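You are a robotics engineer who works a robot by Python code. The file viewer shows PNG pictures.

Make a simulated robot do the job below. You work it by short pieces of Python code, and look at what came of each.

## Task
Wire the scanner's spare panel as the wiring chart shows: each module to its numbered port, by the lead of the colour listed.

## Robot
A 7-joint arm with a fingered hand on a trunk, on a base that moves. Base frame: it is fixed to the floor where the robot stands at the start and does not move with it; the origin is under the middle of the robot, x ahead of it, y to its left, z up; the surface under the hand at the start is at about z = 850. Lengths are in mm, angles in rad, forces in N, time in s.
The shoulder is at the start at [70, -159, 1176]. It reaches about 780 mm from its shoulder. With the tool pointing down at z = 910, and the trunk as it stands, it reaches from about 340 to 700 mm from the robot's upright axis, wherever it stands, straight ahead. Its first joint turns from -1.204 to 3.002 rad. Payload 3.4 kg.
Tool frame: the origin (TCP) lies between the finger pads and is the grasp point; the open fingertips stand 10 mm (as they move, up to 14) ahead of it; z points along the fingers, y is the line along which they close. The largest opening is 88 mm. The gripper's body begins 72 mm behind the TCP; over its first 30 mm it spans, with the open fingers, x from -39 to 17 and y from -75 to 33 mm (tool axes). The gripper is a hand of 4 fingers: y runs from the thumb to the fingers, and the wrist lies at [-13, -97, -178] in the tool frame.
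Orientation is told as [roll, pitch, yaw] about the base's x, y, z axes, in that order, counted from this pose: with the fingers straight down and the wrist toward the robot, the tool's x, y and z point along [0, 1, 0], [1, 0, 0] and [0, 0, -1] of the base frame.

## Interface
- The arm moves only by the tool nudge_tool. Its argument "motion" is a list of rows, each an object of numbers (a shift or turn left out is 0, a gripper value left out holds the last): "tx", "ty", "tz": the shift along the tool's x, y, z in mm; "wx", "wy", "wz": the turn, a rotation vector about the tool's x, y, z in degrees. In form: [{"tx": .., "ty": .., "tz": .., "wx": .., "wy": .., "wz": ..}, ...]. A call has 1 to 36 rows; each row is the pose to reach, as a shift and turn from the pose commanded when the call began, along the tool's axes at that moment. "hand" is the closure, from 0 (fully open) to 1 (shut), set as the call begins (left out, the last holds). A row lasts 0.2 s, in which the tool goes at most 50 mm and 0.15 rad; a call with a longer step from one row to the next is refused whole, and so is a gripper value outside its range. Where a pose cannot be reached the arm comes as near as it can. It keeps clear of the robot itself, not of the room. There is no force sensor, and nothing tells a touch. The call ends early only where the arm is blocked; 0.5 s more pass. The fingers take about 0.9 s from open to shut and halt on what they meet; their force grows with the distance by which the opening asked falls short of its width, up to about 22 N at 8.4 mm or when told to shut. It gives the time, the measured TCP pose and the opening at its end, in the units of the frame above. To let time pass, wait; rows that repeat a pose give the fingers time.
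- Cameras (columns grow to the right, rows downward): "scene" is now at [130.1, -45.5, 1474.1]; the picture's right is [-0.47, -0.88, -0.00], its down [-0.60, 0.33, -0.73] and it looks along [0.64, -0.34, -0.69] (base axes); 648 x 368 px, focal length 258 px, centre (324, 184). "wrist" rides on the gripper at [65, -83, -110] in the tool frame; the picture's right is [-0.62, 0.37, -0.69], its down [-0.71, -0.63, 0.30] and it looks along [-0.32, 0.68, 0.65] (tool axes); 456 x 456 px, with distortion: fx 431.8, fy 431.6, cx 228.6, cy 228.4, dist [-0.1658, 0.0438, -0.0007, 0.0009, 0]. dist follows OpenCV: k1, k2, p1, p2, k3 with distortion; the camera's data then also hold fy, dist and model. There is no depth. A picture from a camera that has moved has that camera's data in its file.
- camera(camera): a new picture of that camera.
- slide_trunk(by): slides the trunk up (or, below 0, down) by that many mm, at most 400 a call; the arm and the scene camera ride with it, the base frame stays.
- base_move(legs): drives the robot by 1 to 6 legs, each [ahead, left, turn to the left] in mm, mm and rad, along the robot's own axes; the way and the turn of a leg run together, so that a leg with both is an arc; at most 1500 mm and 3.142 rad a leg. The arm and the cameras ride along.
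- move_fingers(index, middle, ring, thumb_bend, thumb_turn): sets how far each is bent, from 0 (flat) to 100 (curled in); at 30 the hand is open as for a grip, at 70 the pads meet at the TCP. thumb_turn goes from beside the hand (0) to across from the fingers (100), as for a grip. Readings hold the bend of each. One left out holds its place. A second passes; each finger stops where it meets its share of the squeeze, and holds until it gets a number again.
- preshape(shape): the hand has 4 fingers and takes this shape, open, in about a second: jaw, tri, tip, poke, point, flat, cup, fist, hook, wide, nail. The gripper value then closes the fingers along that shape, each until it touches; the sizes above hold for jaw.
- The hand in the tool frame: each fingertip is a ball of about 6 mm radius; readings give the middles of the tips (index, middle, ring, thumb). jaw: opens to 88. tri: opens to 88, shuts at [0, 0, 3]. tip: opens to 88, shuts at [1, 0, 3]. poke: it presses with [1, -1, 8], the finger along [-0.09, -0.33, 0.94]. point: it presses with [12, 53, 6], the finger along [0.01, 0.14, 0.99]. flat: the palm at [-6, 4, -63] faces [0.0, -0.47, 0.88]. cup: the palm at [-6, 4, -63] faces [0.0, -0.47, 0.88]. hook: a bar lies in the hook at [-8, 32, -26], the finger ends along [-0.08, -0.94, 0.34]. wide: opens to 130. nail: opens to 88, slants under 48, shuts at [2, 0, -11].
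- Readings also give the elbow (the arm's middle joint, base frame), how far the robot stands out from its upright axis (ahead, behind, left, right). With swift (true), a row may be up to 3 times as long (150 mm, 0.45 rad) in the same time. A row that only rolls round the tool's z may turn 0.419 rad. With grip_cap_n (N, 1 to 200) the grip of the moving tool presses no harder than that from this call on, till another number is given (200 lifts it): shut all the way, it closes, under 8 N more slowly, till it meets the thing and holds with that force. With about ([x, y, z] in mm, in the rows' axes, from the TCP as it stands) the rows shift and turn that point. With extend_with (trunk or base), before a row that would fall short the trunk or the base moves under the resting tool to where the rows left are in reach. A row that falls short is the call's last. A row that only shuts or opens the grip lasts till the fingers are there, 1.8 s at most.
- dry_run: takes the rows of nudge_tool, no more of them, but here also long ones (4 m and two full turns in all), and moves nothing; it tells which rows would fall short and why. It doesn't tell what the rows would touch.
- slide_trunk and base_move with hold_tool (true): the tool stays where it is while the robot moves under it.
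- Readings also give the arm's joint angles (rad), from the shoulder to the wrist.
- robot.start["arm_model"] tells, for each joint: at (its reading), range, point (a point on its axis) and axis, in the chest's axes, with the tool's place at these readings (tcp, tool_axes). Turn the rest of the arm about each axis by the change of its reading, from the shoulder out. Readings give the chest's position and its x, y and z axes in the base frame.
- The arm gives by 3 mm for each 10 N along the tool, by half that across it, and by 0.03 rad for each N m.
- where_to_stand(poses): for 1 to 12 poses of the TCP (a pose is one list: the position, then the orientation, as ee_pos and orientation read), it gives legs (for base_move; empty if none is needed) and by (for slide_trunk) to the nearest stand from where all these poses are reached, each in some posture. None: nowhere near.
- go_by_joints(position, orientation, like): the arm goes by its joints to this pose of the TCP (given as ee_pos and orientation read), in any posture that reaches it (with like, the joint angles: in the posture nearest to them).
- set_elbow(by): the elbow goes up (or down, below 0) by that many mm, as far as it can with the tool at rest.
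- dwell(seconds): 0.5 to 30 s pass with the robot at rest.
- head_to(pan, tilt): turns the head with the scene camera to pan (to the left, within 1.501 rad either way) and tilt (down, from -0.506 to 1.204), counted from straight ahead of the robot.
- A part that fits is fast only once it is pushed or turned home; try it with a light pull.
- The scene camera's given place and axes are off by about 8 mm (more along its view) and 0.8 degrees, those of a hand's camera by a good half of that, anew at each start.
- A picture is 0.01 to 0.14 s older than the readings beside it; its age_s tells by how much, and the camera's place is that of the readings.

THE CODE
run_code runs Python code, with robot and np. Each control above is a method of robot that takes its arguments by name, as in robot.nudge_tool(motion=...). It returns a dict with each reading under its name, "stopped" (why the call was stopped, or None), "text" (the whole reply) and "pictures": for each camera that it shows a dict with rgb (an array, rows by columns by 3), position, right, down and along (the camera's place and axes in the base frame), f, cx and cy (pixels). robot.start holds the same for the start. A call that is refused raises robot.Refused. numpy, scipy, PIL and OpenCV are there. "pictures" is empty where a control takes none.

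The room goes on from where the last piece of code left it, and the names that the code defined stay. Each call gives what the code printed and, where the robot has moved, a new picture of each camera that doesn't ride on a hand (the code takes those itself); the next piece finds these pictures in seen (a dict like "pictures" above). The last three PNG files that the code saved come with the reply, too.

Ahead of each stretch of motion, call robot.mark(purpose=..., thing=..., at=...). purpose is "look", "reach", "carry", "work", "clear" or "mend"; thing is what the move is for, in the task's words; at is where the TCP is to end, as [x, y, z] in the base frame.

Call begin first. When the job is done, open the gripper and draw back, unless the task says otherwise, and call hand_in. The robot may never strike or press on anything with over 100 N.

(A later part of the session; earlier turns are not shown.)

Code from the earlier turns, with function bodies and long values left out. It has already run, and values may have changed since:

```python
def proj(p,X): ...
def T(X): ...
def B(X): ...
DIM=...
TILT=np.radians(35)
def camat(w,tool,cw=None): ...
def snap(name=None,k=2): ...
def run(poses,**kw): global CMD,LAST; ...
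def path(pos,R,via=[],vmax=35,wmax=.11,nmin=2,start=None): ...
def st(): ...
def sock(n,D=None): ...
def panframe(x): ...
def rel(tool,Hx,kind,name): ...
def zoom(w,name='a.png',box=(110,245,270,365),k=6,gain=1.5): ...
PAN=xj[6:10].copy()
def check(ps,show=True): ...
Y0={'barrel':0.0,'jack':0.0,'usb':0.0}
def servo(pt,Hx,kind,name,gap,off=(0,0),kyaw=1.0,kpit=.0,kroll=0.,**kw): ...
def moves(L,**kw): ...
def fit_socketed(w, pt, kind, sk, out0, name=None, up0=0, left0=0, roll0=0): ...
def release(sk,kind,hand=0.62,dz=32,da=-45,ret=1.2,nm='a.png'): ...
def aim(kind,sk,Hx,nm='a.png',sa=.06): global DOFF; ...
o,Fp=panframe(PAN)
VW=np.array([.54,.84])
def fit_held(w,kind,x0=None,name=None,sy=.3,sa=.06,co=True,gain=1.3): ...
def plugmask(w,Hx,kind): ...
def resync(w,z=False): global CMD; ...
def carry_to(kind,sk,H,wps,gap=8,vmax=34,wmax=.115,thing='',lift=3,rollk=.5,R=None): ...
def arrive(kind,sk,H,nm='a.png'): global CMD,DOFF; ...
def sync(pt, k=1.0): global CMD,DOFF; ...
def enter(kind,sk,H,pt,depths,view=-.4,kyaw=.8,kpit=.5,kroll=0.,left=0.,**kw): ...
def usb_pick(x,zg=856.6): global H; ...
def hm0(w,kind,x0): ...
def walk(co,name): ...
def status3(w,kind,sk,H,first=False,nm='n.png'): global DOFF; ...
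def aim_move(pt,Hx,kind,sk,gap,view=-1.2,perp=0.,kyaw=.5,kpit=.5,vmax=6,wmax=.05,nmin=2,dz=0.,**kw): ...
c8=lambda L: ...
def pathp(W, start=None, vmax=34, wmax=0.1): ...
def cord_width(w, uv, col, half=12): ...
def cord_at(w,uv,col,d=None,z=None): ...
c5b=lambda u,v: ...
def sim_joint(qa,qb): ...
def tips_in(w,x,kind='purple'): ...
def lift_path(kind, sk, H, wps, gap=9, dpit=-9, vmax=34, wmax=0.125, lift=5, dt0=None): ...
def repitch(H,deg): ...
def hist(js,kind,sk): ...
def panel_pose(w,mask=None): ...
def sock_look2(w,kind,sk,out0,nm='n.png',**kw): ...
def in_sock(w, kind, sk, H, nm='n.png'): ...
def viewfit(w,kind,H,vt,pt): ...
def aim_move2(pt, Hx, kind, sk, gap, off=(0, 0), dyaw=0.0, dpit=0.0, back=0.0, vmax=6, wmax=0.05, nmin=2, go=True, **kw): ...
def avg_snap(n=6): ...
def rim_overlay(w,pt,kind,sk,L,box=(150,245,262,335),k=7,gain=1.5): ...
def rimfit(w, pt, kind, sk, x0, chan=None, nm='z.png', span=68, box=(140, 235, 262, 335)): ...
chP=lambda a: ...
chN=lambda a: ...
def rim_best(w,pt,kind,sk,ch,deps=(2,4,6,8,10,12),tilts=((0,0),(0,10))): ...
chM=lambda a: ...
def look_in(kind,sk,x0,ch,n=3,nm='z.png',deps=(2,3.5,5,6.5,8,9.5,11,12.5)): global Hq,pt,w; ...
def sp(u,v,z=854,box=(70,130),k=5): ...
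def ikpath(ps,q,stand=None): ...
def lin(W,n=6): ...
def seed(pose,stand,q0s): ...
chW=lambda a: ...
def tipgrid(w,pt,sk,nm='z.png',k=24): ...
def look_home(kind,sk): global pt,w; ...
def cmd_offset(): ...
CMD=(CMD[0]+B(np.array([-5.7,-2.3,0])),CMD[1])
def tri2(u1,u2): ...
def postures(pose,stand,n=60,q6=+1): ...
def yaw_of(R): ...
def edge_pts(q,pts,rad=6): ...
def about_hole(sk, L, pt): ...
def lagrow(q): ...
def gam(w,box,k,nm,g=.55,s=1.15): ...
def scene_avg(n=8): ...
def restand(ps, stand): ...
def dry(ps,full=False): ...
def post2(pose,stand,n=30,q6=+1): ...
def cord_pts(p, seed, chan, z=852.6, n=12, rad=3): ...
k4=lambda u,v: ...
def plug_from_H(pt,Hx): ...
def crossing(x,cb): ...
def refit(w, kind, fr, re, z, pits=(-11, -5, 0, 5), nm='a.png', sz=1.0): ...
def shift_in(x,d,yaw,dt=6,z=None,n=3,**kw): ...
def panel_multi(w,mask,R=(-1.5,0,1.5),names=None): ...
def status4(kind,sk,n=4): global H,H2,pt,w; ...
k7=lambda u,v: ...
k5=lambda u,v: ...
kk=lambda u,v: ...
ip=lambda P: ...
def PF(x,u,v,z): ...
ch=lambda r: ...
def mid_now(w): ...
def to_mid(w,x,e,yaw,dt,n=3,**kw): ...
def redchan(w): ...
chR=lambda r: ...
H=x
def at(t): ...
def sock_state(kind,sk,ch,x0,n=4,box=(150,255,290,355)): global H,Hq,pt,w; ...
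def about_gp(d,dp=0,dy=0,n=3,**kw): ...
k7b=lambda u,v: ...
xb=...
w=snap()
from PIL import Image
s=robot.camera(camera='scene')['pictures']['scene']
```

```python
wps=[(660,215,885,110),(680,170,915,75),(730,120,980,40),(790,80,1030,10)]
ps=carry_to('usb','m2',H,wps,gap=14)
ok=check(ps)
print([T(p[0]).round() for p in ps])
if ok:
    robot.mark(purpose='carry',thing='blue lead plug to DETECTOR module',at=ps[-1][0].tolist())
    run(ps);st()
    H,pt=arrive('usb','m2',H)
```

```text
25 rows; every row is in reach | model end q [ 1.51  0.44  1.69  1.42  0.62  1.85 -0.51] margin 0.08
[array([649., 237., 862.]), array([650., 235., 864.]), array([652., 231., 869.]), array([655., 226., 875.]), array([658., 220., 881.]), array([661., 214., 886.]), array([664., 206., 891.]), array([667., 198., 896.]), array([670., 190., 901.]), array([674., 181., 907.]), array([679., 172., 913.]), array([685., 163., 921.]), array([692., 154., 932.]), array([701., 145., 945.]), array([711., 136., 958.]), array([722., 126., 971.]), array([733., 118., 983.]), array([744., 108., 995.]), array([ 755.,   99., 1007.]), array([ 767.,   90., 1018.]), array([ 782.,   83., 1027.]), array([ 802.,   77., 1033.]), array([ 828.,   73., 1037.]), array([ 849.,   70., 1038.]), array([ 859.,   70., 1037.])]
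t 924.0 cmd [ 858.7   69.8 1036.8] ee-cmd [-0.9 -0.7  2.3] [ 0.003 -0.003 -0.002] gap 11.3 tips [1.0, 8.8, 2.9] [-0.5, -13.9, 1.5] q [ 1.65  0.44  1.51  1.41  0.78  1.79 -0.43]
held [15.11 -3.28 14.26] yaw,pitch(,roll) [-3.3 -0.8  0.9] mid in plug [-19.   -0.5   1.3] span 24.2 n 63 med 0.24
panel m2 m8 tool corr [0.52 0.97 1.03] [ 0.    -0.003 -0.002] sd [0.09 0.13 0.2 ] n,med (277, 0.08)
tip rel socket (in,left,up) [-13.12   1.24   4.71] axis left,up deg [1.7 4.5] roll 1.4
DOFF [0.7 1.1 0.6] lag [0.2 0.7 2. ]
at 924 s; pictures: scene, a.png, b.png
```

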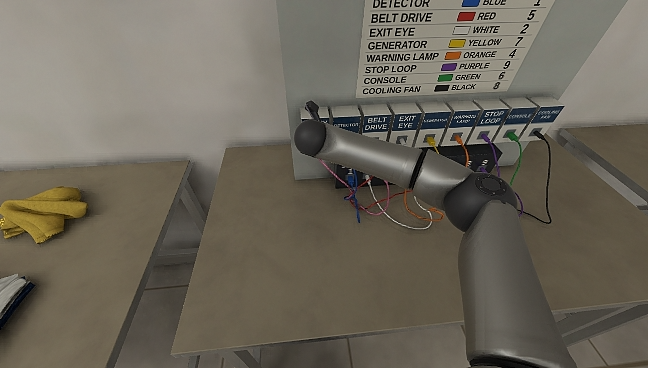

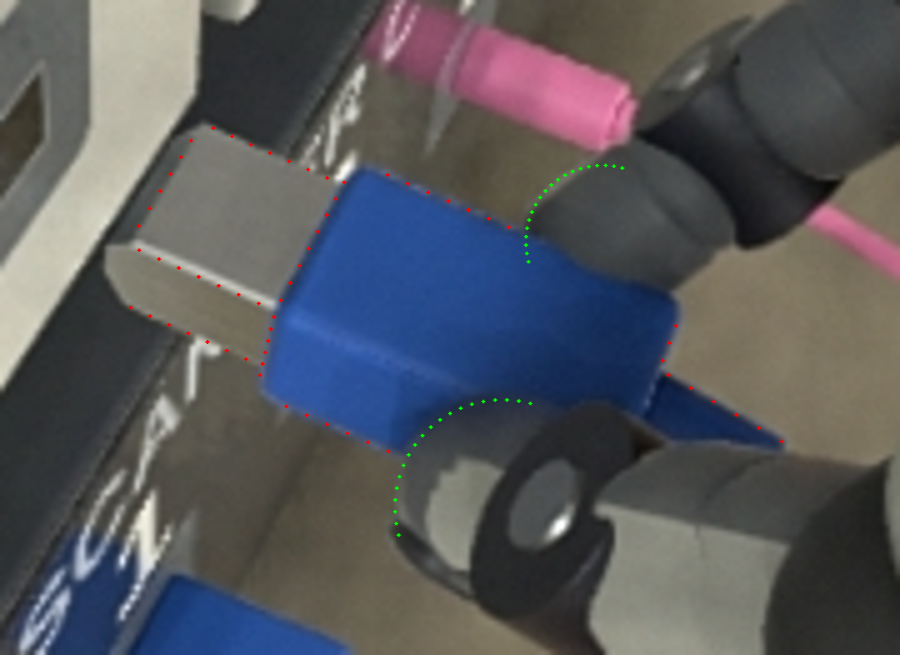

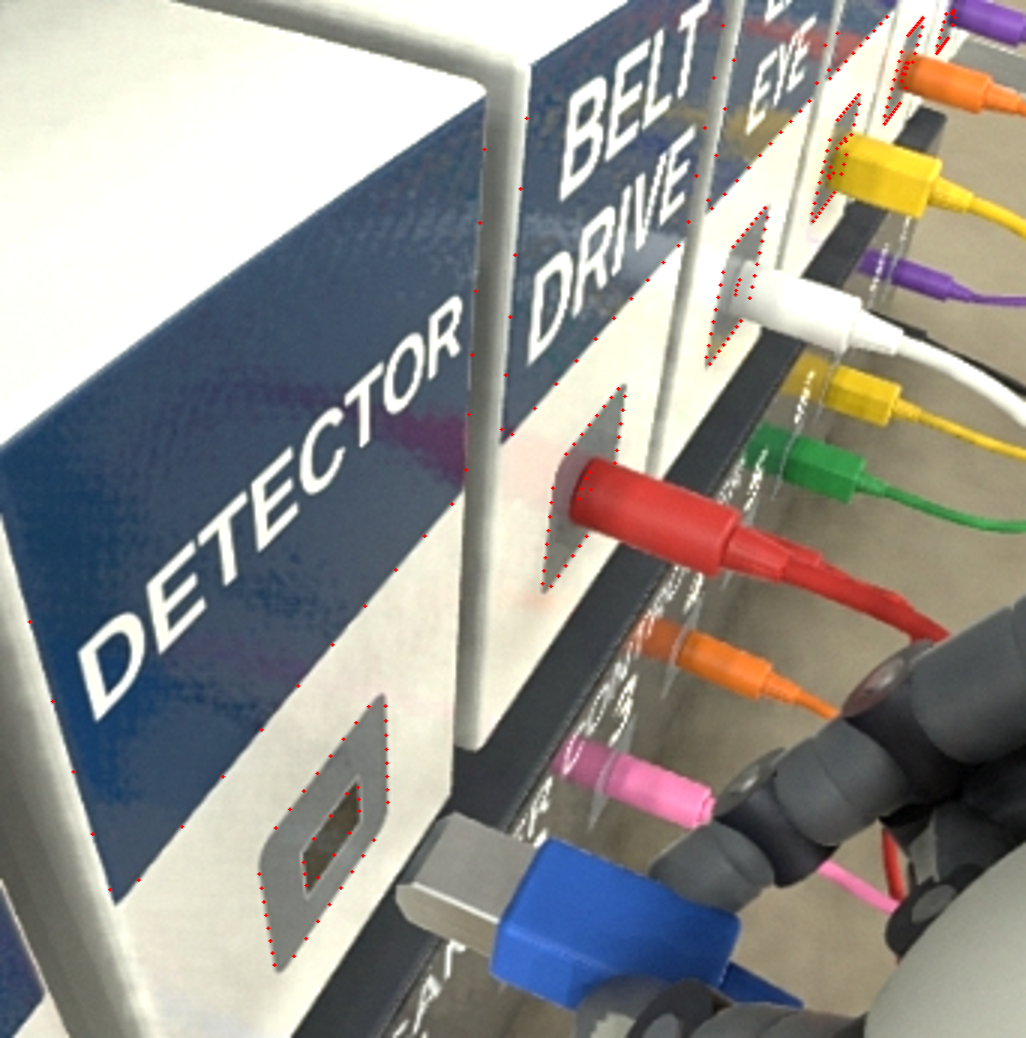

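```python
print(np.degrees(TILT))
sync(pt)
robot.mark(purpose='work',thing='blue lead plug into DETECTOR module',at=(CMD[0]+Fp[:,0]*24).tolist())
servo(pt,H,'usb','m2',1.5,kpit=.6,kroll=.6);st()
H,pt,e=aim('usb','m2',H)
```

```text
35.0
t 925.1 cmd [ 870.5   70.3 1035.6] ee-cmd [-0.3 -0.6 -1. ] [-0.002 -0.004  0.002] gap 12.2 tips [0.9, 10.2, 2.7] [1.3, -12.2, 3.0] q [ 1.65  0.37  1.5   1.28  0.8   1.79 -0.49]
held [14.98 -2.44 14.79] yaw,pitch(,roll) [-1.4  0.1  1. ] mid in plug [-19.   -0.3   1.4] span 23.9 n 58 med 0.13
panel m2 m9 tool corr [ 0.32 -0.09 -0.18] [-0.001 -0.001 -0.   ] sd [0.08 0.19 0.26] n,med (283, 0.11)
tip rel socket (in,left,up) [-1.17 -1.5  -1.42] axis left,up deg [-1.7  0.7] roll 0.6
at 925 s; pictures: scene, a.png
```

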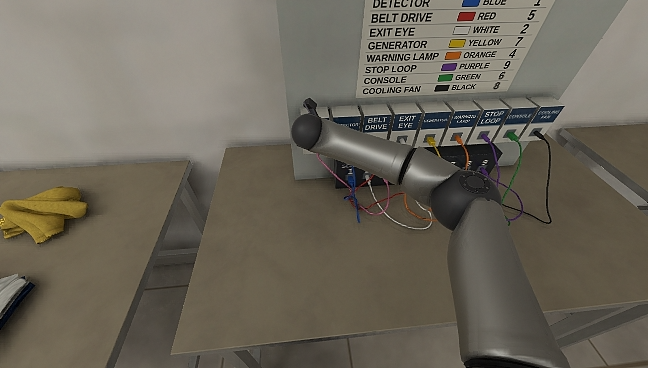

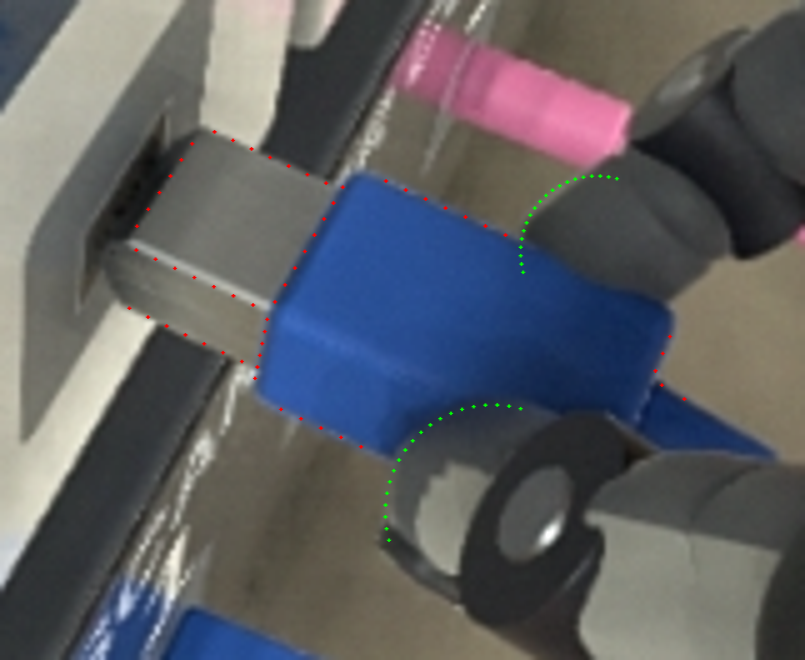

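```python
print(VW, DIM['usb'], Y0)
for i in range(3):
    H,pt,e=aim('usb','m2',H)
    print('lag',(Fp.T@(pt[0]-CMD[0])).round(2))
w=snap();x=hm0(w,'usb',H)
```

```text
[0.54 0.84] {'wb': 7.56, 'tb': 5.67, 'lb': 25.77, 'rr': 1.2, 'ws': 5.99, 'ts': 3.74, 'lp': 12.9, 'ch': 1.56, 'rs0': 3.9, 'rs1': 2.45, 'ls': 11.0} {'barrel': 0.0, 'jack': 0.0, 'usb': -0.3, 'red': 0, 'pink': 0, 'orange': 0, 'purple': 0}
held [14.99 -2.47 14.74] yaw,pitch(,roll) [-1.4  0.3  1. ] mid in plug [-19.   -0.4   1.4] span 23.9 n 58 med 0.13
panel m2 m9 tool corr [ 0.3  -0.04 -0.12] [-0.001 -0.001  0.   ] sd [0.08 0.19 0.27] n,med (281, 0.1)
tip rel socket (in,left,up) [-1.2  -1.44 -1.35] axis left,up deg [-1.8  0.6] roll 0.6
lag [ 0.19 -0.29 -0.52]
held [14.99 -2.45 14.76] yaw,pitch(,roll) [-1.4  0.2  1. ] mid in plug [-19.   -0.3   1.4] span 23.9 n 58 med 0.13
panel m2 m9 tool corr [ 0.3  -0.04 -0.13] [-0.001 -0.001 -0.   ] sd [0.08 0.19 0.26] n,med (287, 0.11)
tip rel socket (in,left,up) [-1.19 -1.43 -1.35] axis left,up deg [-1.7  0.7] roll 0.6
lag [ 0.19 -0.29 -0.53]
held [15.   -2.47 14.73] yaw,pitch(,roll) [-1.4  0.1  1. ] mid in plug [-19.   -0.3   1.4] span 23.9 n 58 med 0.13
panel m2 m9 tool corr [ 0.32 -0.09 -0.18] [-0.001 -0.001 -0.   ] sd [0.08 0.19 0.26] n,med (283, 0.1)
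tip rel socket (in,left,up) [-1.17 -1.46 -1.36] axis left,up deg [-1.7  0.7] roll 0.6
lag [ 0.21 -0.33 -0.58]
t 925.1 SUM 2.09 diff 19.73 span 23.9 mid [-19.   -0.4   1.4] ang [-1.4  0.2  1. ] I [ 0.7 10.3  3.6] T [ -0.1 -13.6   1.8]
at 925 s; pictures: a.png
```

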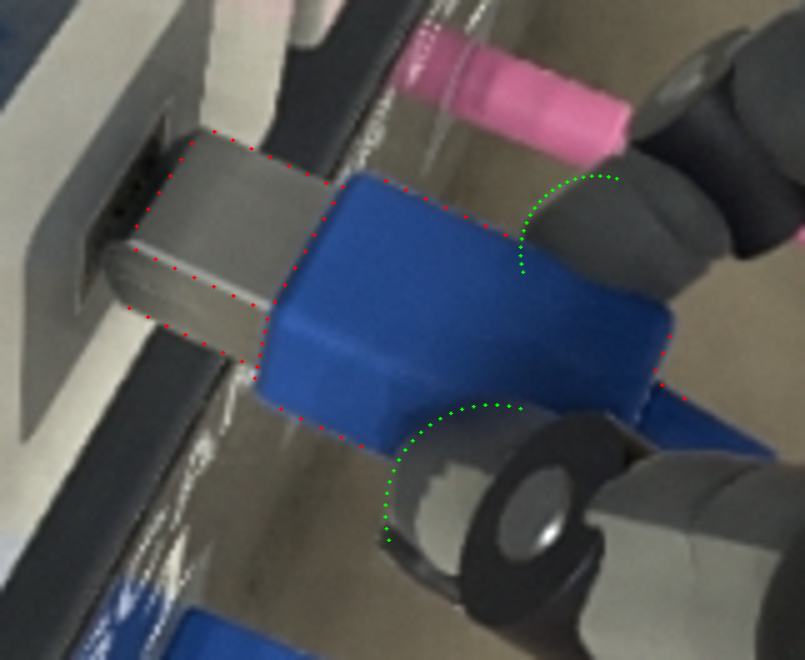

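```python
enter('usb','m2',H,pt,[-1.1,-.5,.8,2.6,5],view=0);st()
H,pt,e=aim('usb','m2',H);print('lag',(Fp.T@(pt[0]-CMD[0])).round(2))
```

```text
t 926.7 cmd [ 876.7   71.  1037.1] ee-cmd [-1.8 -0.1 -1.1] [ 0.001  0.002 -0.006] gap 11.1 tips [1.0, 9.3, 2.8] [0.1, -13.0, 1.5] q [ 1.65  0.36  1.5   1.24  0.81  1.76 -0.52]
held [13.78 -2.29 15.05] yaw,pitch(,roll) [-0.9  2.1  0.4] mid in plug [-18.7  -0.1   1.7] span 23.6 n 61 med 0.24
panel m2 m9 tool corr [-0.52 -0.6   0.37] [-0.001 -0.    -0.003] sd [0.08 0.21 0.3 ] n,med (289, 0.12)
tip rel socket (in,left,up) [ 2.74 -0.81 -1.03] axis left,up deg [-1.2 -1.8] roll 0.1
lag [-1.22 -0.66 -0.09]
at 927 s; pictures: scene, a.png
```

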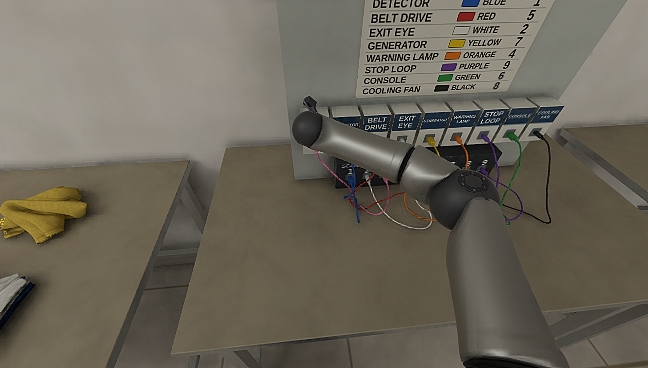

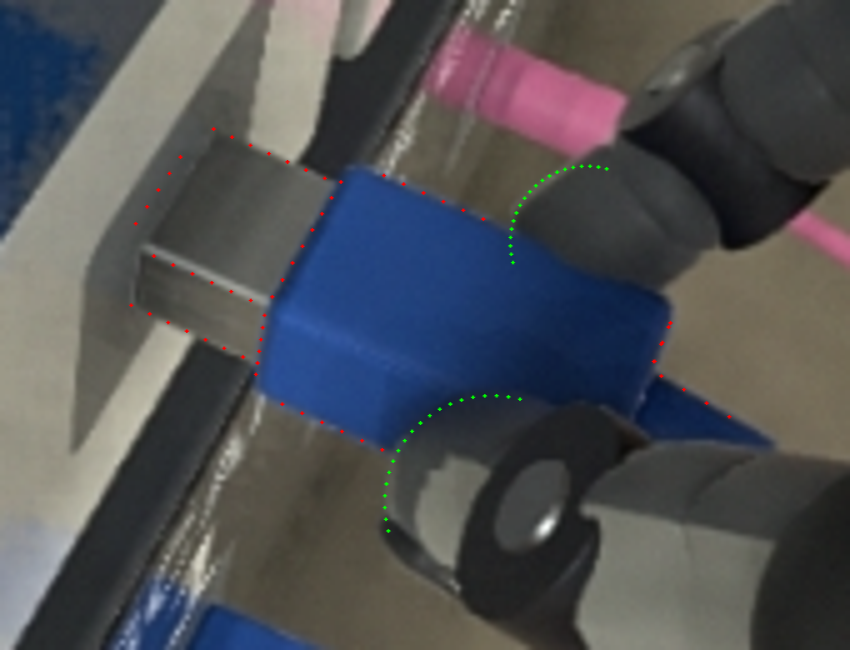

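```python
moves([(2.5,.15,-.2),(5,.4,-.4),(7.5,.7,-.5),(10,1.0,-.5)]);st()
H,pt,e=aim('usb','m2',H);print('lag',(Fp.T@(pt[0]-CMD[0])).round(2))
```

```text
t 927.9 cmd [ 886.7   72.  1036.6] ee-cmd [-5.8 -2.7  3. ] [-0.003  0.003 -0.009] gap 9.3 tips [1.2, 10.3, 3.2] [-2.2, -11.1, 0.8] q [ 1.65  0.33  1.5   1.18  0.81  1.74 -0.55]
held [12.43 -2.87 13.9 ] yaw,pitch(,roll) [-5.7  1.6 -0.3] mid in plug [-17.7  -0.3   1.7] span 22.2 n 51 med 0.24
panel m2 m9 tool corr [0.02 6.67 0.43] [ 0.004  0.004 -0.003] sd [0.13 0.61 0.75] n,med (230, 0.44)
tip rel socket (in,left,up) [9.89 8.11 0.29] axis left,up deg [ 3.5 -1.6] roll -0.3
lag [-2.29  5.58  1.61]
at 928 s; pictures: scene, a.png
```

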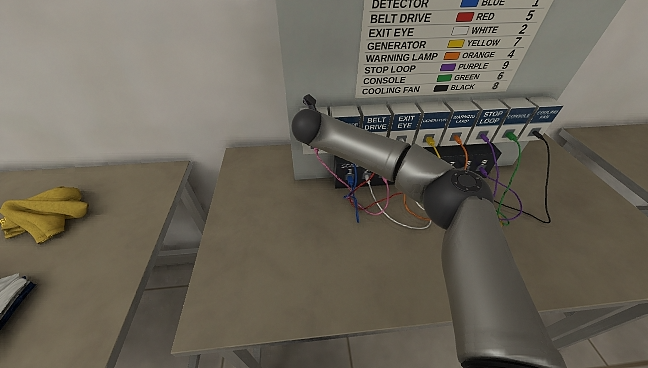

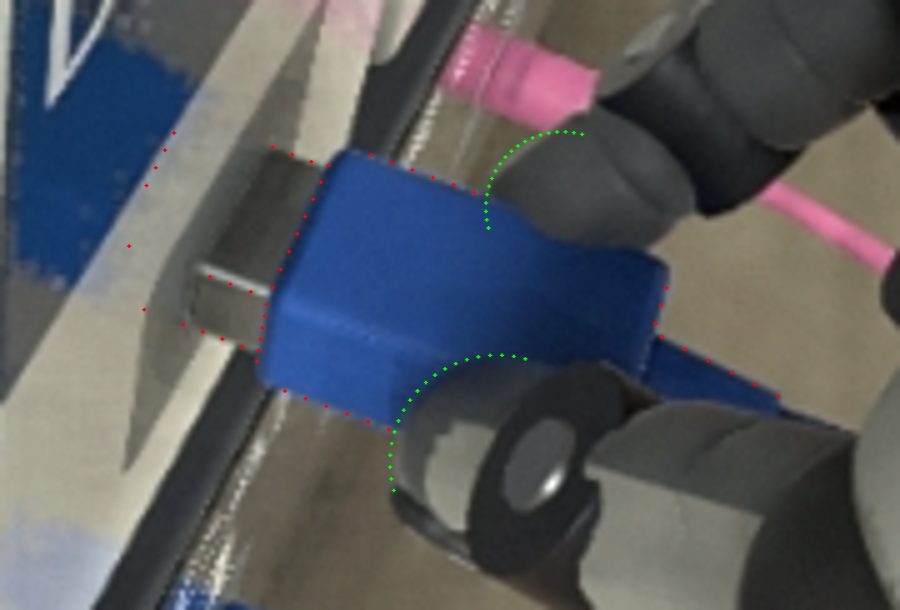

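```python
w=snap();H=fit_held(w,'usb',H)
pt=panel_multi(w,plugmask(w,H,'usb'))
e=rel(pt,H,'usb','m2');print('lag',(Fp.T@(pt[0]-CMD[0])).round(2))
x=hm0(w,'usb',H)
xs,_=fit_socketed(w,pt,'usb','m2',6,'a.png')
```

```text
held [12.49 -2.93 13.82] yaw,pitch(,roll) [-6.   1.3 -0.4] mid in plug [-17.7  -0.3   1.7] span 22.2 n 53 med 0.24
(303, 0.24) [-5.  -0.8  2.6]; (305, 0.41) [-6.3  6.5  7.4]; (243, 0.38) [-1.8  3.4 -0.2]; (287, 0.48) [-6.5 11.3  8.7]; 
tip rel socket (in,left,up) [7.21 1.85 1.58] axis left,up deg [ 3.7 -1. ] roll -0.8
lag [-5.   -0.76  2.62]
t 927.9 SUM 2.31 diff 18.49 span 22.2 mid [-17.7  -0.3   1.8] ang [-6.   1.2 -0.6] I [ 0.7 10.3  3.6] T [ -1.9 -11.9   0.5]
socketed out 5.7 axis left,up [ 1.7 -3.4] sd [0.7 1.1] off [0.2  0.03 0.08] 40 0.25
at 928 s; pictures: a.png
```

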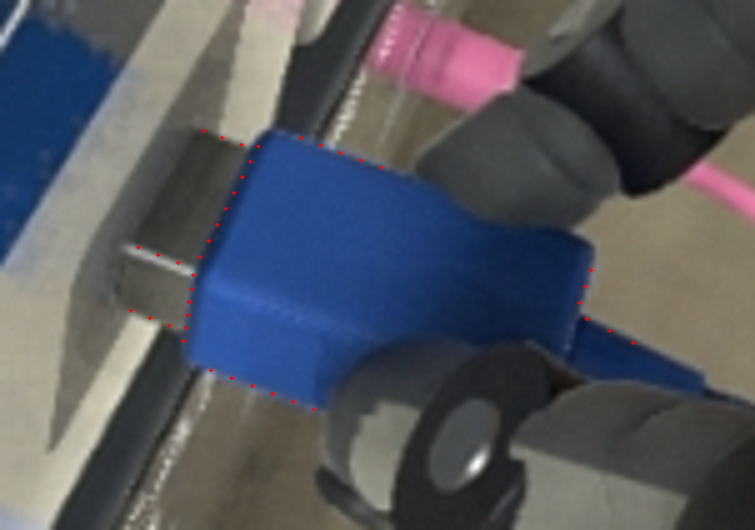

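```python
moves([(2,.7,-.5),(4,1.2,-.9),(6.2,1.6,-1.1),(8.3,1.9,-1.2)]);st()
w=snap();H=fit_held(w,'usb',H,name='b.png')
pt=panel_multi(w,plugmask(w,H,'usb'),R=(-3,-1.5,0,1.5))
e=rel(pt,H,'usb','m2');print('lag',(Fp.T@(pt[0]-CMD[0])).round(2))
x=hm0(w,'usb',H)
xs,_=fit_socketed(w,pt,'usb','m2',2,'a.png')
```

```text
t 929.1 cmd [ 895.    73.9 1035.4] ee-cmd [-8.7 -3.3  1.5] [-0.002  0.002 -0.01 ] gap 9.2 tips [1.0, 10.1, 4.3] [-2.2, -11.1, 0.8] q [ 1.65  0.3   1.49  1.12  0.81  1.72 -0.56]
held [12.6  -2.31 14.18] yaw,pitch(,roll) [-4.8  1.8 -4.3] mid in plug [-18.   -0.1   1.8] span 22.3 n 41 med 0.37
(302, 0.22) [-7.6 -2.2  3. ]; (299, 0.28) [-7.8 -1.4  3.3]; (286, 0.33) [-8.8  4.4  5.5]; (297, 0.37) [-8.5  2.9  5.4]; 
tip rel socket (in,left,up) [13.2   1.34  0.38] axis left,up deg [ 2.4 -1.6] roll -4.6
lag [-7.6  -2.2   2.98]
t 929.1 SUM 1.93 diff 18.48 span 22.3 mid [-18.7  -0.3   1.3] ang [-2.4  5.6 -1.3] I [ 0.6 10.3  3.6] T [ -1.9 -11.9   0.5]
socketed out 0.7 axis left,up [ 1.8 -1.4] sd [0.7 1.1] off [ 0.2  -0.01  0.03] 29 0.13
at 929 s; pictures: scene, b.png, a.png
```

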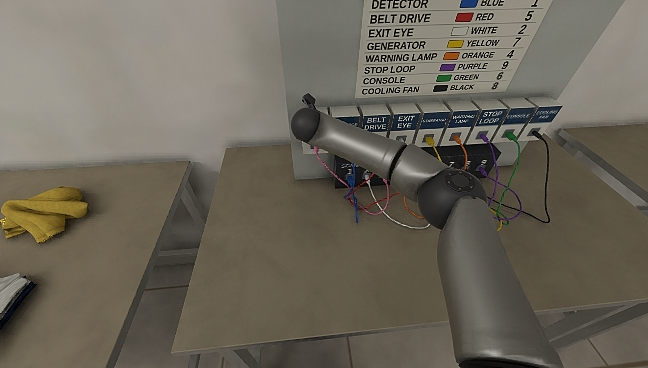

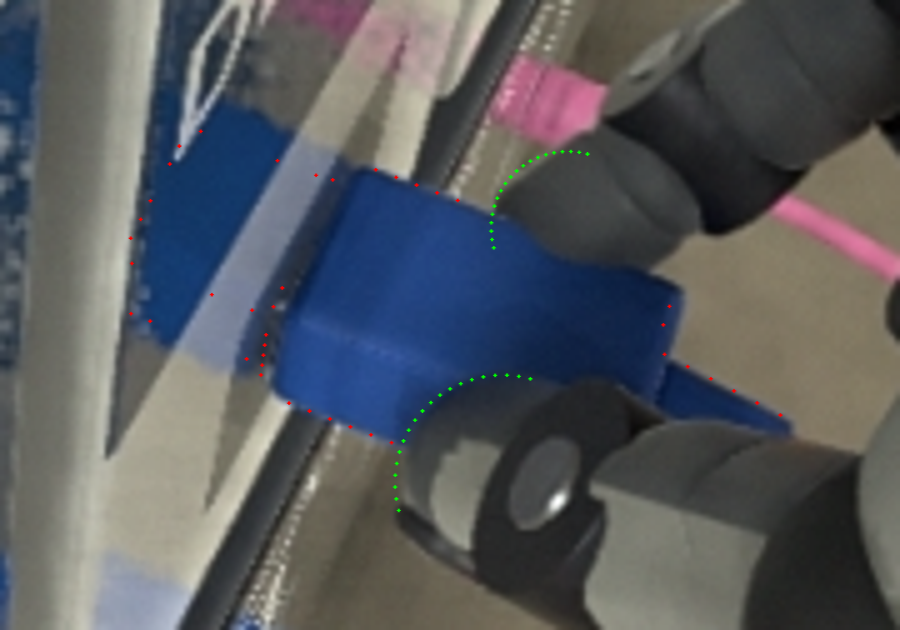

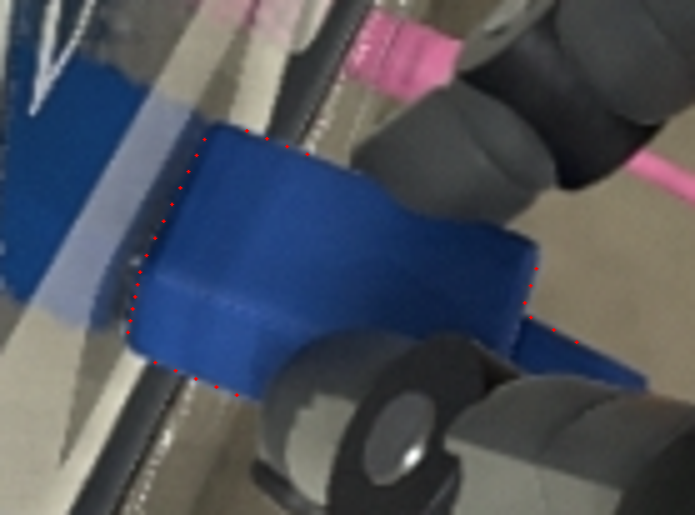

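```python
wa=avg_snap(5)
p=camat(wa,pt);o_,F_=panframe(PAN);uv=proj(p,o_+F_@sock('m2'))[0];print(uv)
u,v=int(uv[0]),int(uv[1])
im=wa['rgb'][v-40:v+50,u-35:u+55].astype(float)
im=(255*(im/255)**0.6).clip(0,255).astype(np.uint8)
Image.fromarray(im).resize((990,990),Image.BICUBIC).save('a.png')
Image.fromarray(wa['rgb']).resize((912,912),Image.LANCZOS).save('b.png')
```

```text
[178.695 303.025]
at 929 s; pictures: a.png, b.png
```

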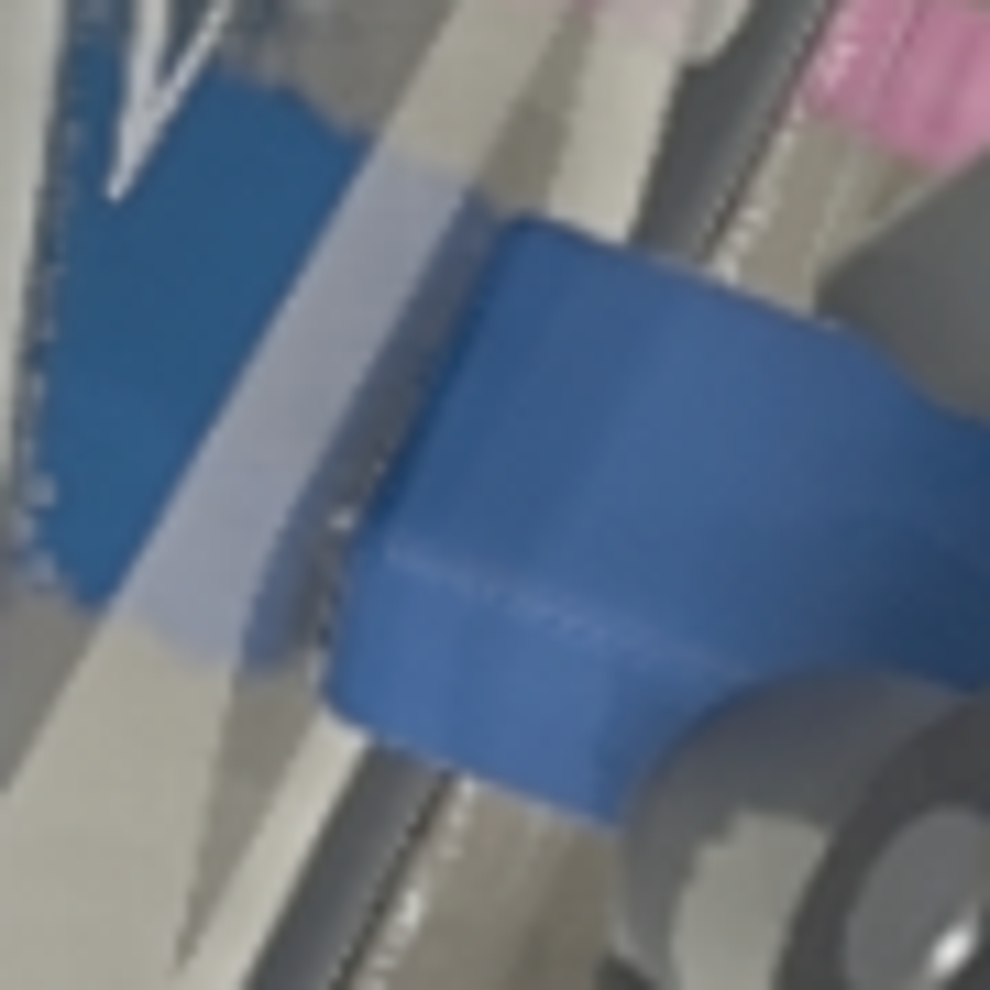

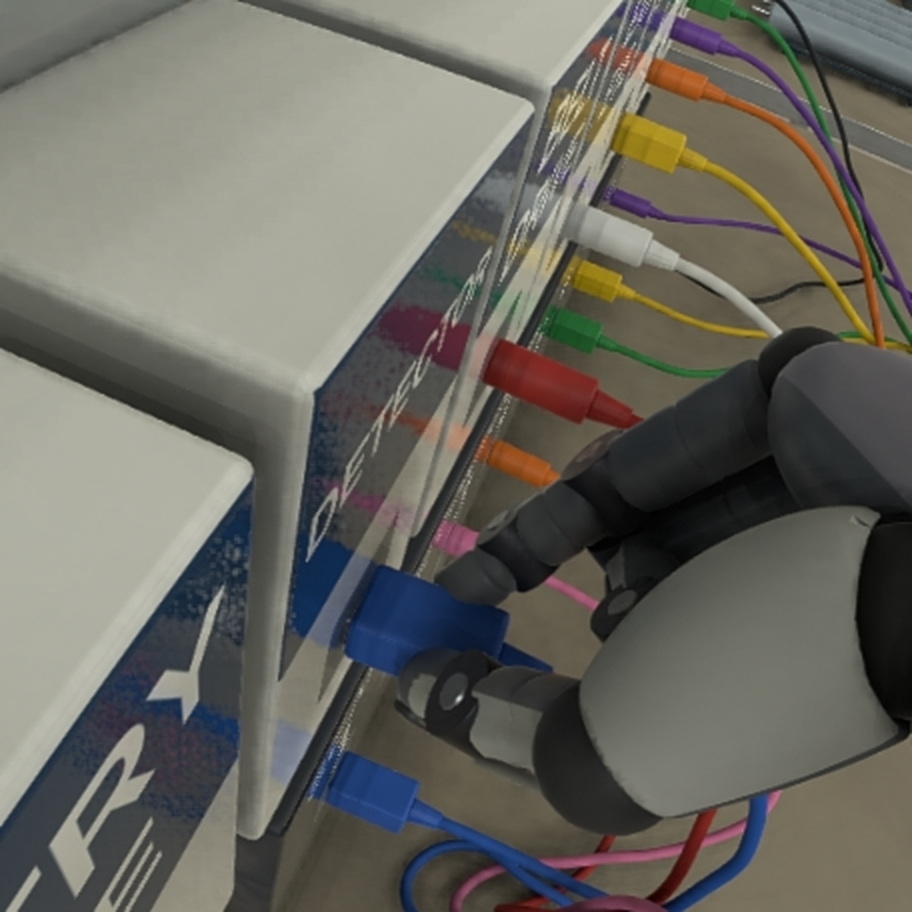

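```python
moves([(1.0,.4,-.3),(2.0,.7,-.5)]);st()
wa=avg_snap(4)
pt=panel_multi(wa,plugmask(wa,H,'usb'),R=(-3,-1.5,0,1.5))
print('lag',(Fp.T@(pt[0]-CMD[0])).round(2))
xs,_=fit_socketed(wa,pt,'usb','m2',1,None)
im=wa['rgb'][v-40:v+50,u-35:u+55].astype(float)
im=(255*(im/255)**0.6).clip(0,255).astype(np.uint8)
Image.fromarray(im).resize((990,990),Image.BICUBIC).save('a.png')
```

```text
t 929.9 cmd [ 897.    74.6 1034.9] ee-cmd [-9.3 -3.   2.4] [-0.003  0.005 -0.011] gap 9.0 tips [1.0, 10.1, 4.3] [-2.2, -11.1, 0.8] q [ 1.65  0.3   1.49  1.11  0.81  1.72 -0.57]
(296, 0.34) [-9.6  4.   7. ]; (303, 0.38) [-9.3  2.1  5.8]; (299, 0.38) [-9.2  1.2  5.4]; (300, 0.39) [-9.1  0.7  5.3]; 
lag [-9.58  3.97  7.01]
socketed out 1.0 axis left,up [-12.6  -5.6] sd [1.2 1.6] off [0.02 0.06 0.  ] 21 0.37
at 930 s; pictures: scene, a.png
```

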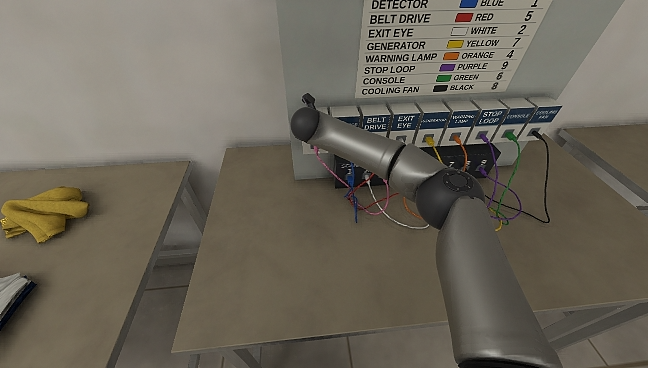

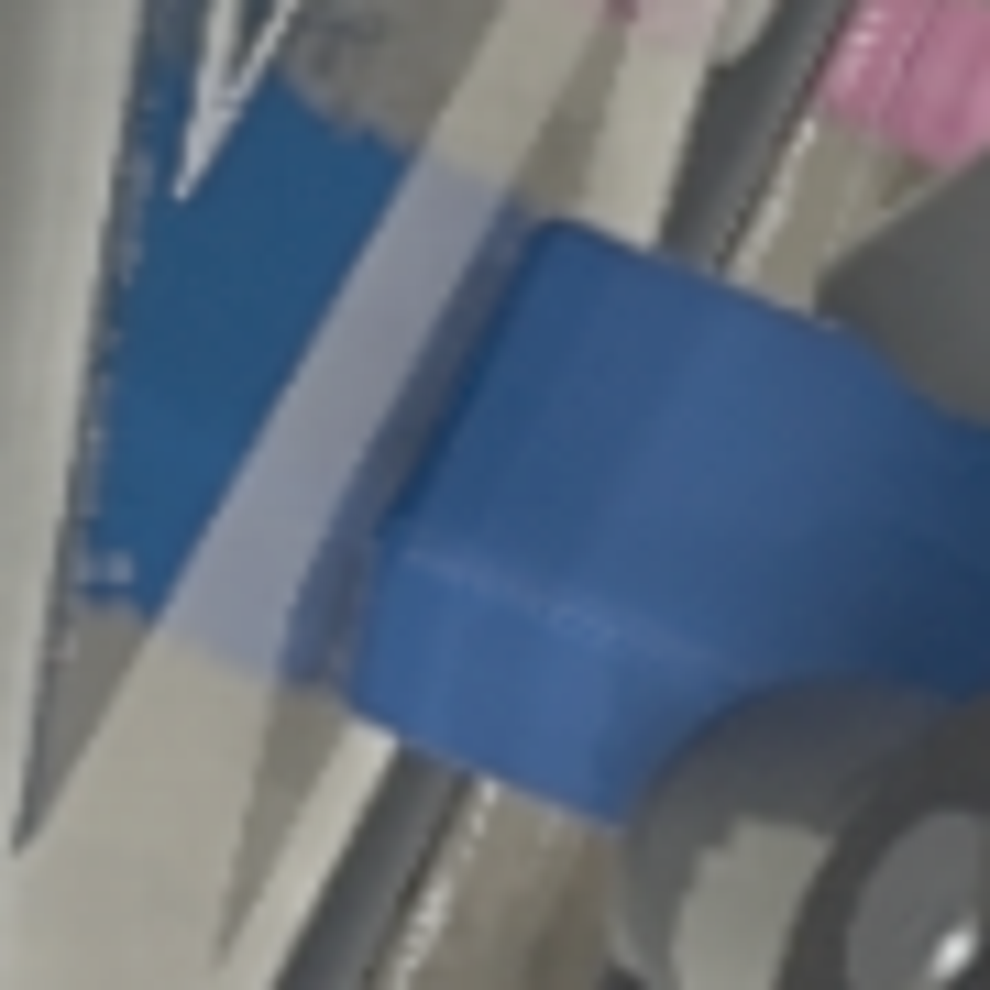

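```python
moves([(-4,-.9,.6),(-8,-1.9,1.2),(-11,-2.6,1.6),(-12.8,-2.9,1.7)]);st()
wa=avg_snap(4)
pt=panel_multi(wa,plugmask(wa,H,'usb'),R=(-1.5,0,1.5))
print('lag',(Fp.T@(pt[0]-CMD[0])).round(2))
xs,_=fit_socketed(wa,pt,'usb','m2',1,'b.png')
im=wa['rgb'][v-40:v+50,u-35:u+55].astype(float)
im=(255*(im/255)**0.6).clip(0,255).astype(np.uint8)
Image.fromarray(im).resize((990,990),Image.BICUBIC).save('a.png')
```

```text
t 931.3 cmd [ 884.2   71.7 1036.6] ee-cmd [ 0.7 -0.6  0.4] [-0.     0.001 -0.005] gap 9.5 tips [1.3, 8.6, 2.8] [-0.3, -12.2, 0.6] q [ 1.65  0.34  1.49  1.19  0.81  1.74 -0.54]
(302, 0.16) [ 1.2 -0.7 -0. ]; (302, 0.17) [ 1.3 -0.7 -0.1]; (300, 0.19) [ 1.1 -0.   0.4]; (239, 0.37) [ 3.5  6.3 -0.5]; 
lag [ 1.24 -0.66 -0.02]
socketed out 0.3 axis left,up [0.1 0.9] sd [0.8 1.4] off [ 0.19 -0.14 -0.01] 29 0.21
at 931 s; pictures: scene, b.png, a.png
```

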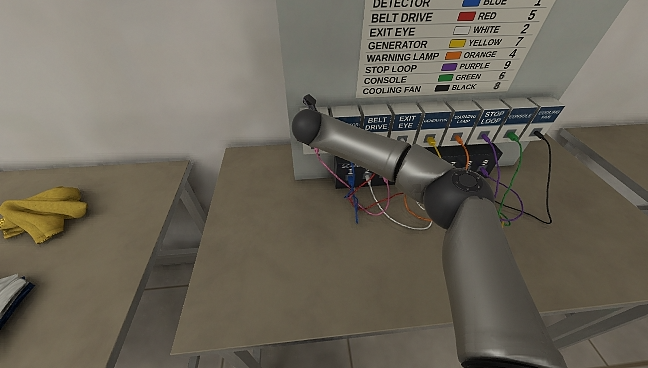

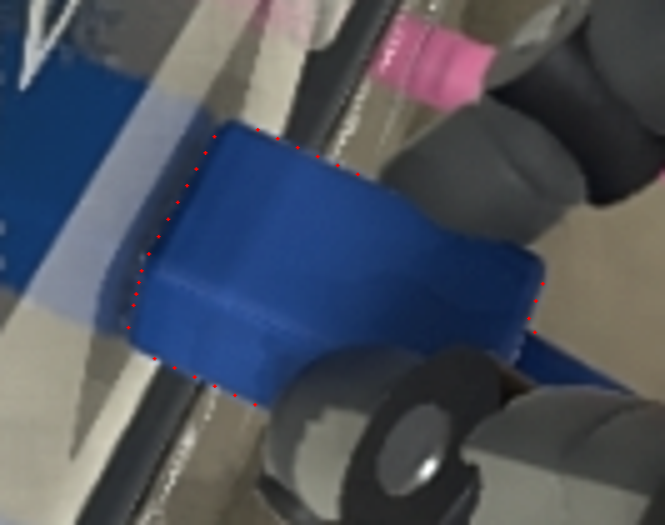

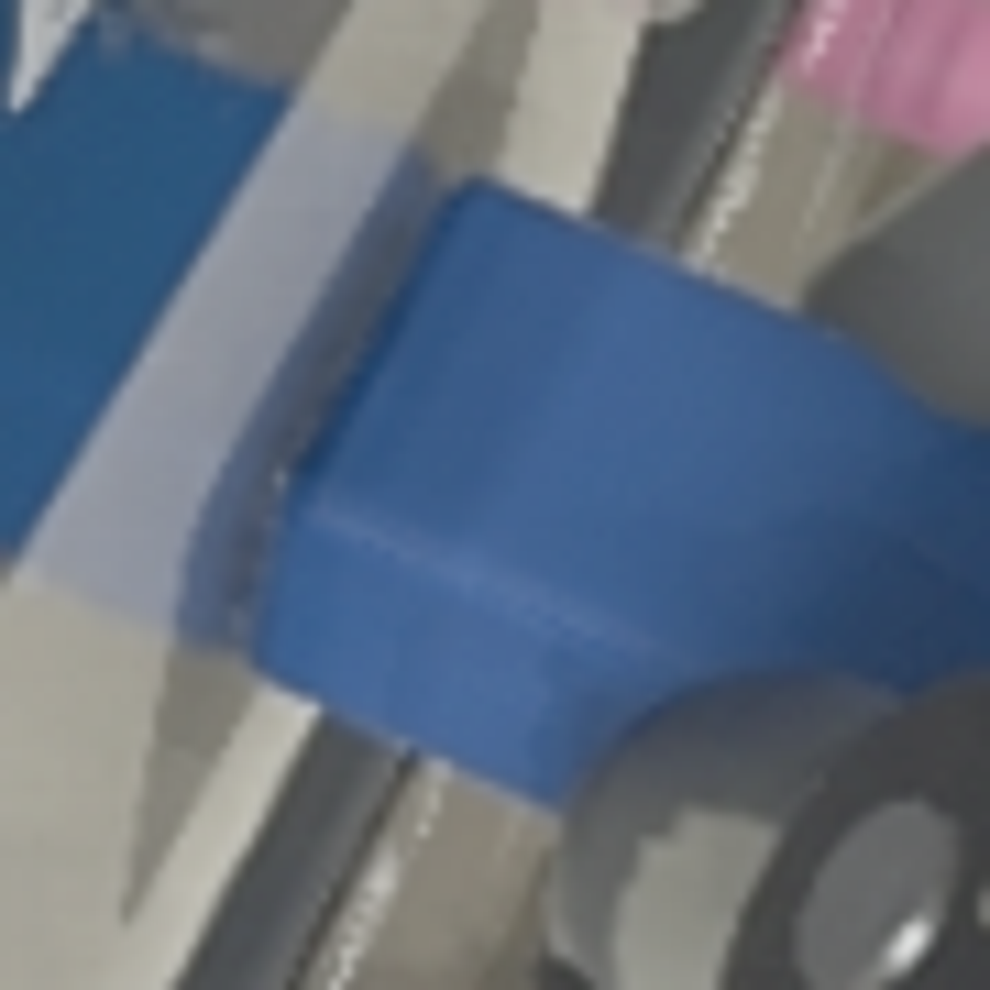

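```python
w,pt=release('m2','usb',hand=0.72,ret=1.2)
wa=avg_snap(4)
Image.fromarray(wa['rgb']).resize((1368,1368),Image.LANCZOS).save('b.png')
```

```text
t 933.2 cmd [ 840.4   71.7 1068.6] ee-cmd [-0.7 -1.2 -1.8] [-0.     0.001 -0.005] gap 23.2 tips [0.2, 19.1, 3.6] [-0.1, -19.3, 2.7] q [ 1.72  0.44  1.49  1.45  0.88  1.87 -0.45]
panel m2 m9 tool corr [ 0.45 -0.13 -0.5 ] [-0.002 -0.001 -0.003] sd [0.1  0.12 0.24] n,med (334, 0.07)
socketed out 0.7 axis left,up [0.8 3.1] sd [0.7 1.3] off [ 0.27 -0.17  0.03] 58 0.25
at 933 s; pictures: scene, a.png, b.png
```

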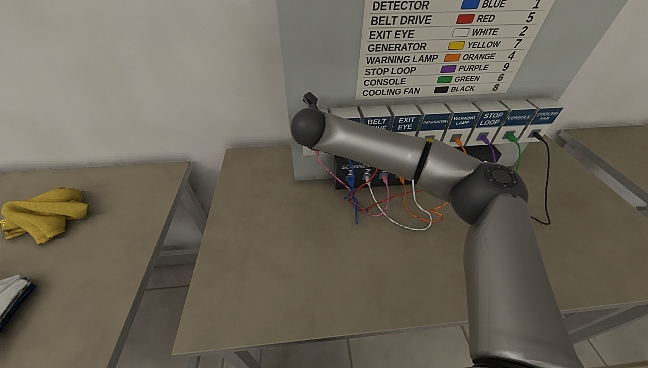

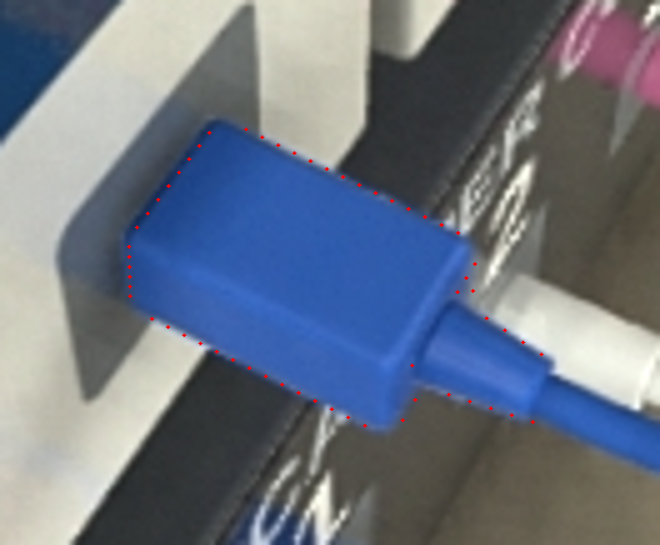

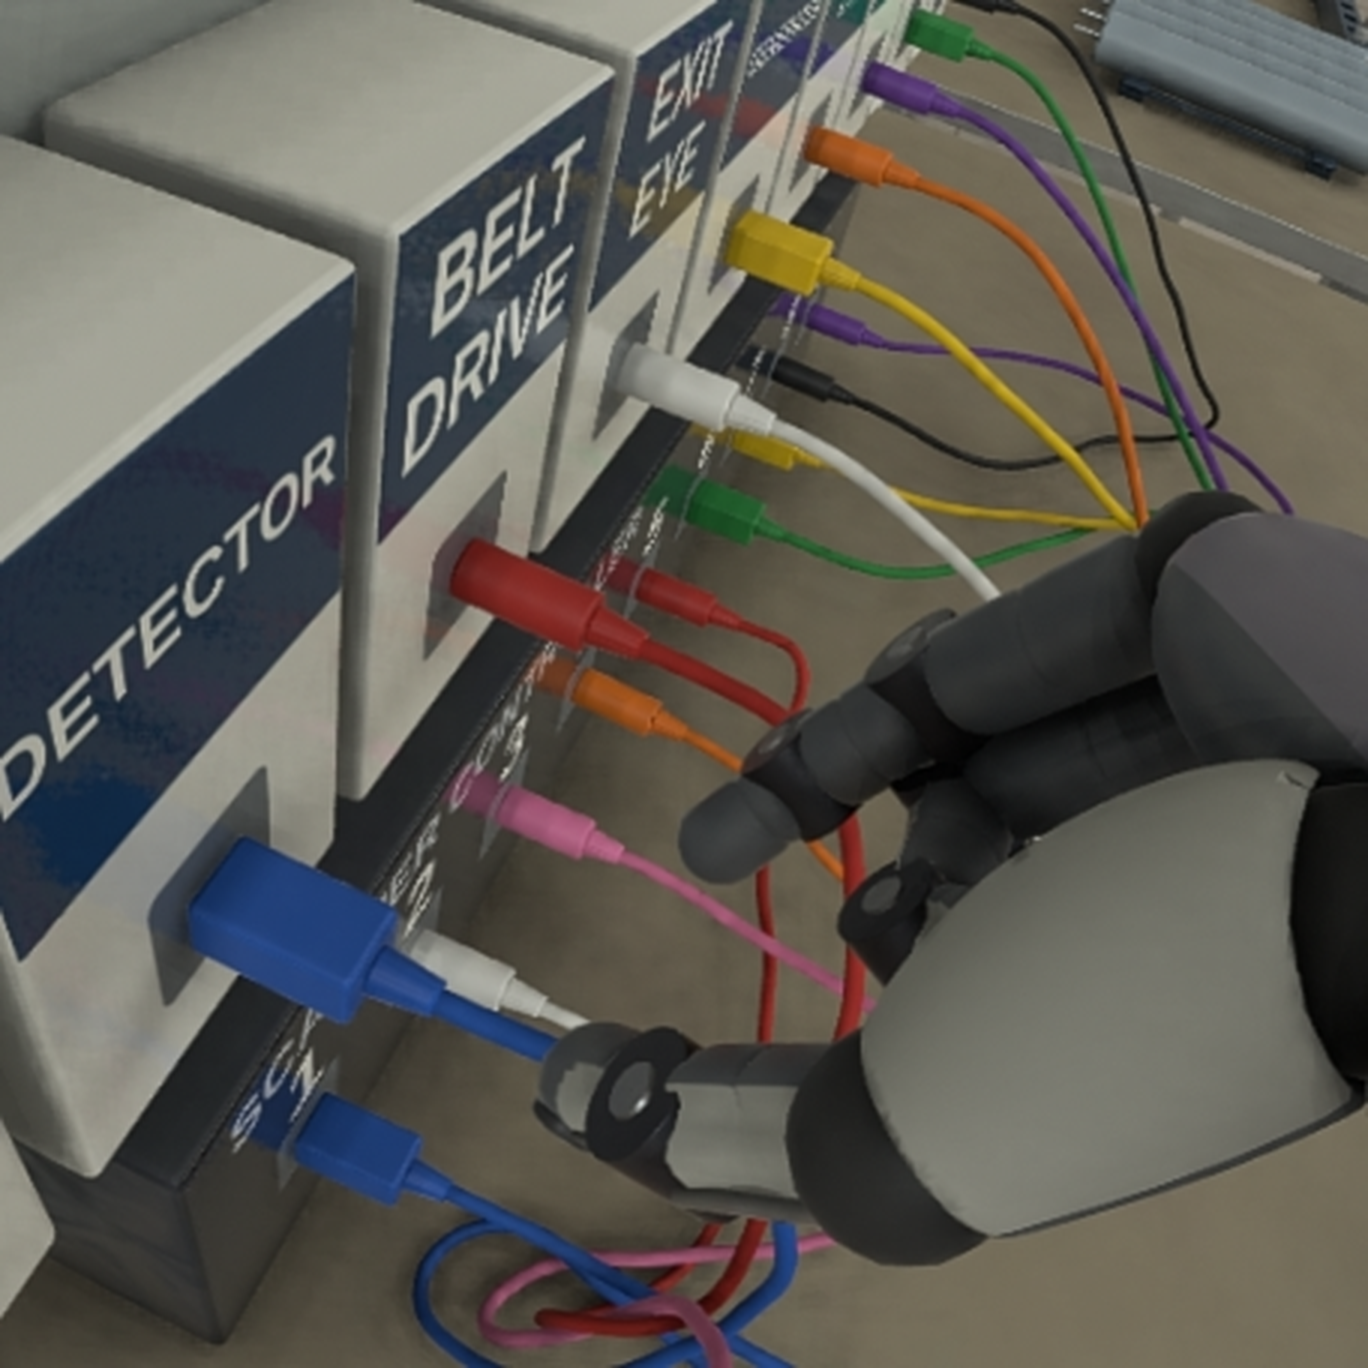

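```python
for kind,sk in [('usb','m2'),('usb','p1'),('usb','p6'),('usb','m5'),('usb','m8')]:
    try:
        print(sk,end=' ');fit_socketed(wa,pt,kind,sk,0,None)
    except Exception as ex:print('ERR',ex)
print(list(DIM.keys()))
for tgt in [(690,70,1080),(660,20,1050),(640,-60,1020),(620,-120,1000)]:
    p1=B(np.array(tgt,float));ps=path(p1,CMD[1],via=[CMD[0]+Fp@[-70,0,10]],vmax=40)
    print(tgt,end=' ');check(ps)
```

```text
m2 socketed out 0.6 axis left,up [1.  3.6] sd [0.7 1.3] off [ 0.26 -0.18  0.03] 59 0.26
p1 socketed out 0.2 axis left,up [2.9 7.2] sd [0.9 2.1] off [ 0.28 -0.1   0.02] 59 0.13
p6 socketed out -0.9 axis left,up [7.5 5.6] sd [2.4 1.9] off [ 0.15 -0.2  -0.03] 57 0.14
m5 socketed out 0.7 axis left,up [0.1 0.3] sd [2.  1.1] off [ 0.1  -0.22 -0.02] 58 0.11
m8 socketed out -1.2 axis left,up [2.3 1.4] sd [3.6 1.2] off [ 0.06 -0.19 -0.05] 51 0.11
['barrel', 'jack', 'red', 'pink', 'usb', 'orange', 'purple']
(690, 70, 1080) 6 rows; every row is in reach | model end q [ 2.06  0.65  1.26  2.13  1.27  1.98 -0.  ] margin 0.03
(660, 20, 1050) 7 rows; every row is in reach | model end q [2.02 0.87 1.21 2.34 1.14 1.98 0.  ] margin 0.03
(640, -60, 1020) 9 rows; every row is in reach | model end q [ 1.81  1.26  1.3   2.47  0.83  1.94 -0.25] margin 0.03
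(620, -120, 1000) 10 rows; every row is in reach | model end q [ 1.7   1.56  1.33  2.48  0.66  1.78 -0.43] margin 0.03
at 933 s; pictures: scene
```

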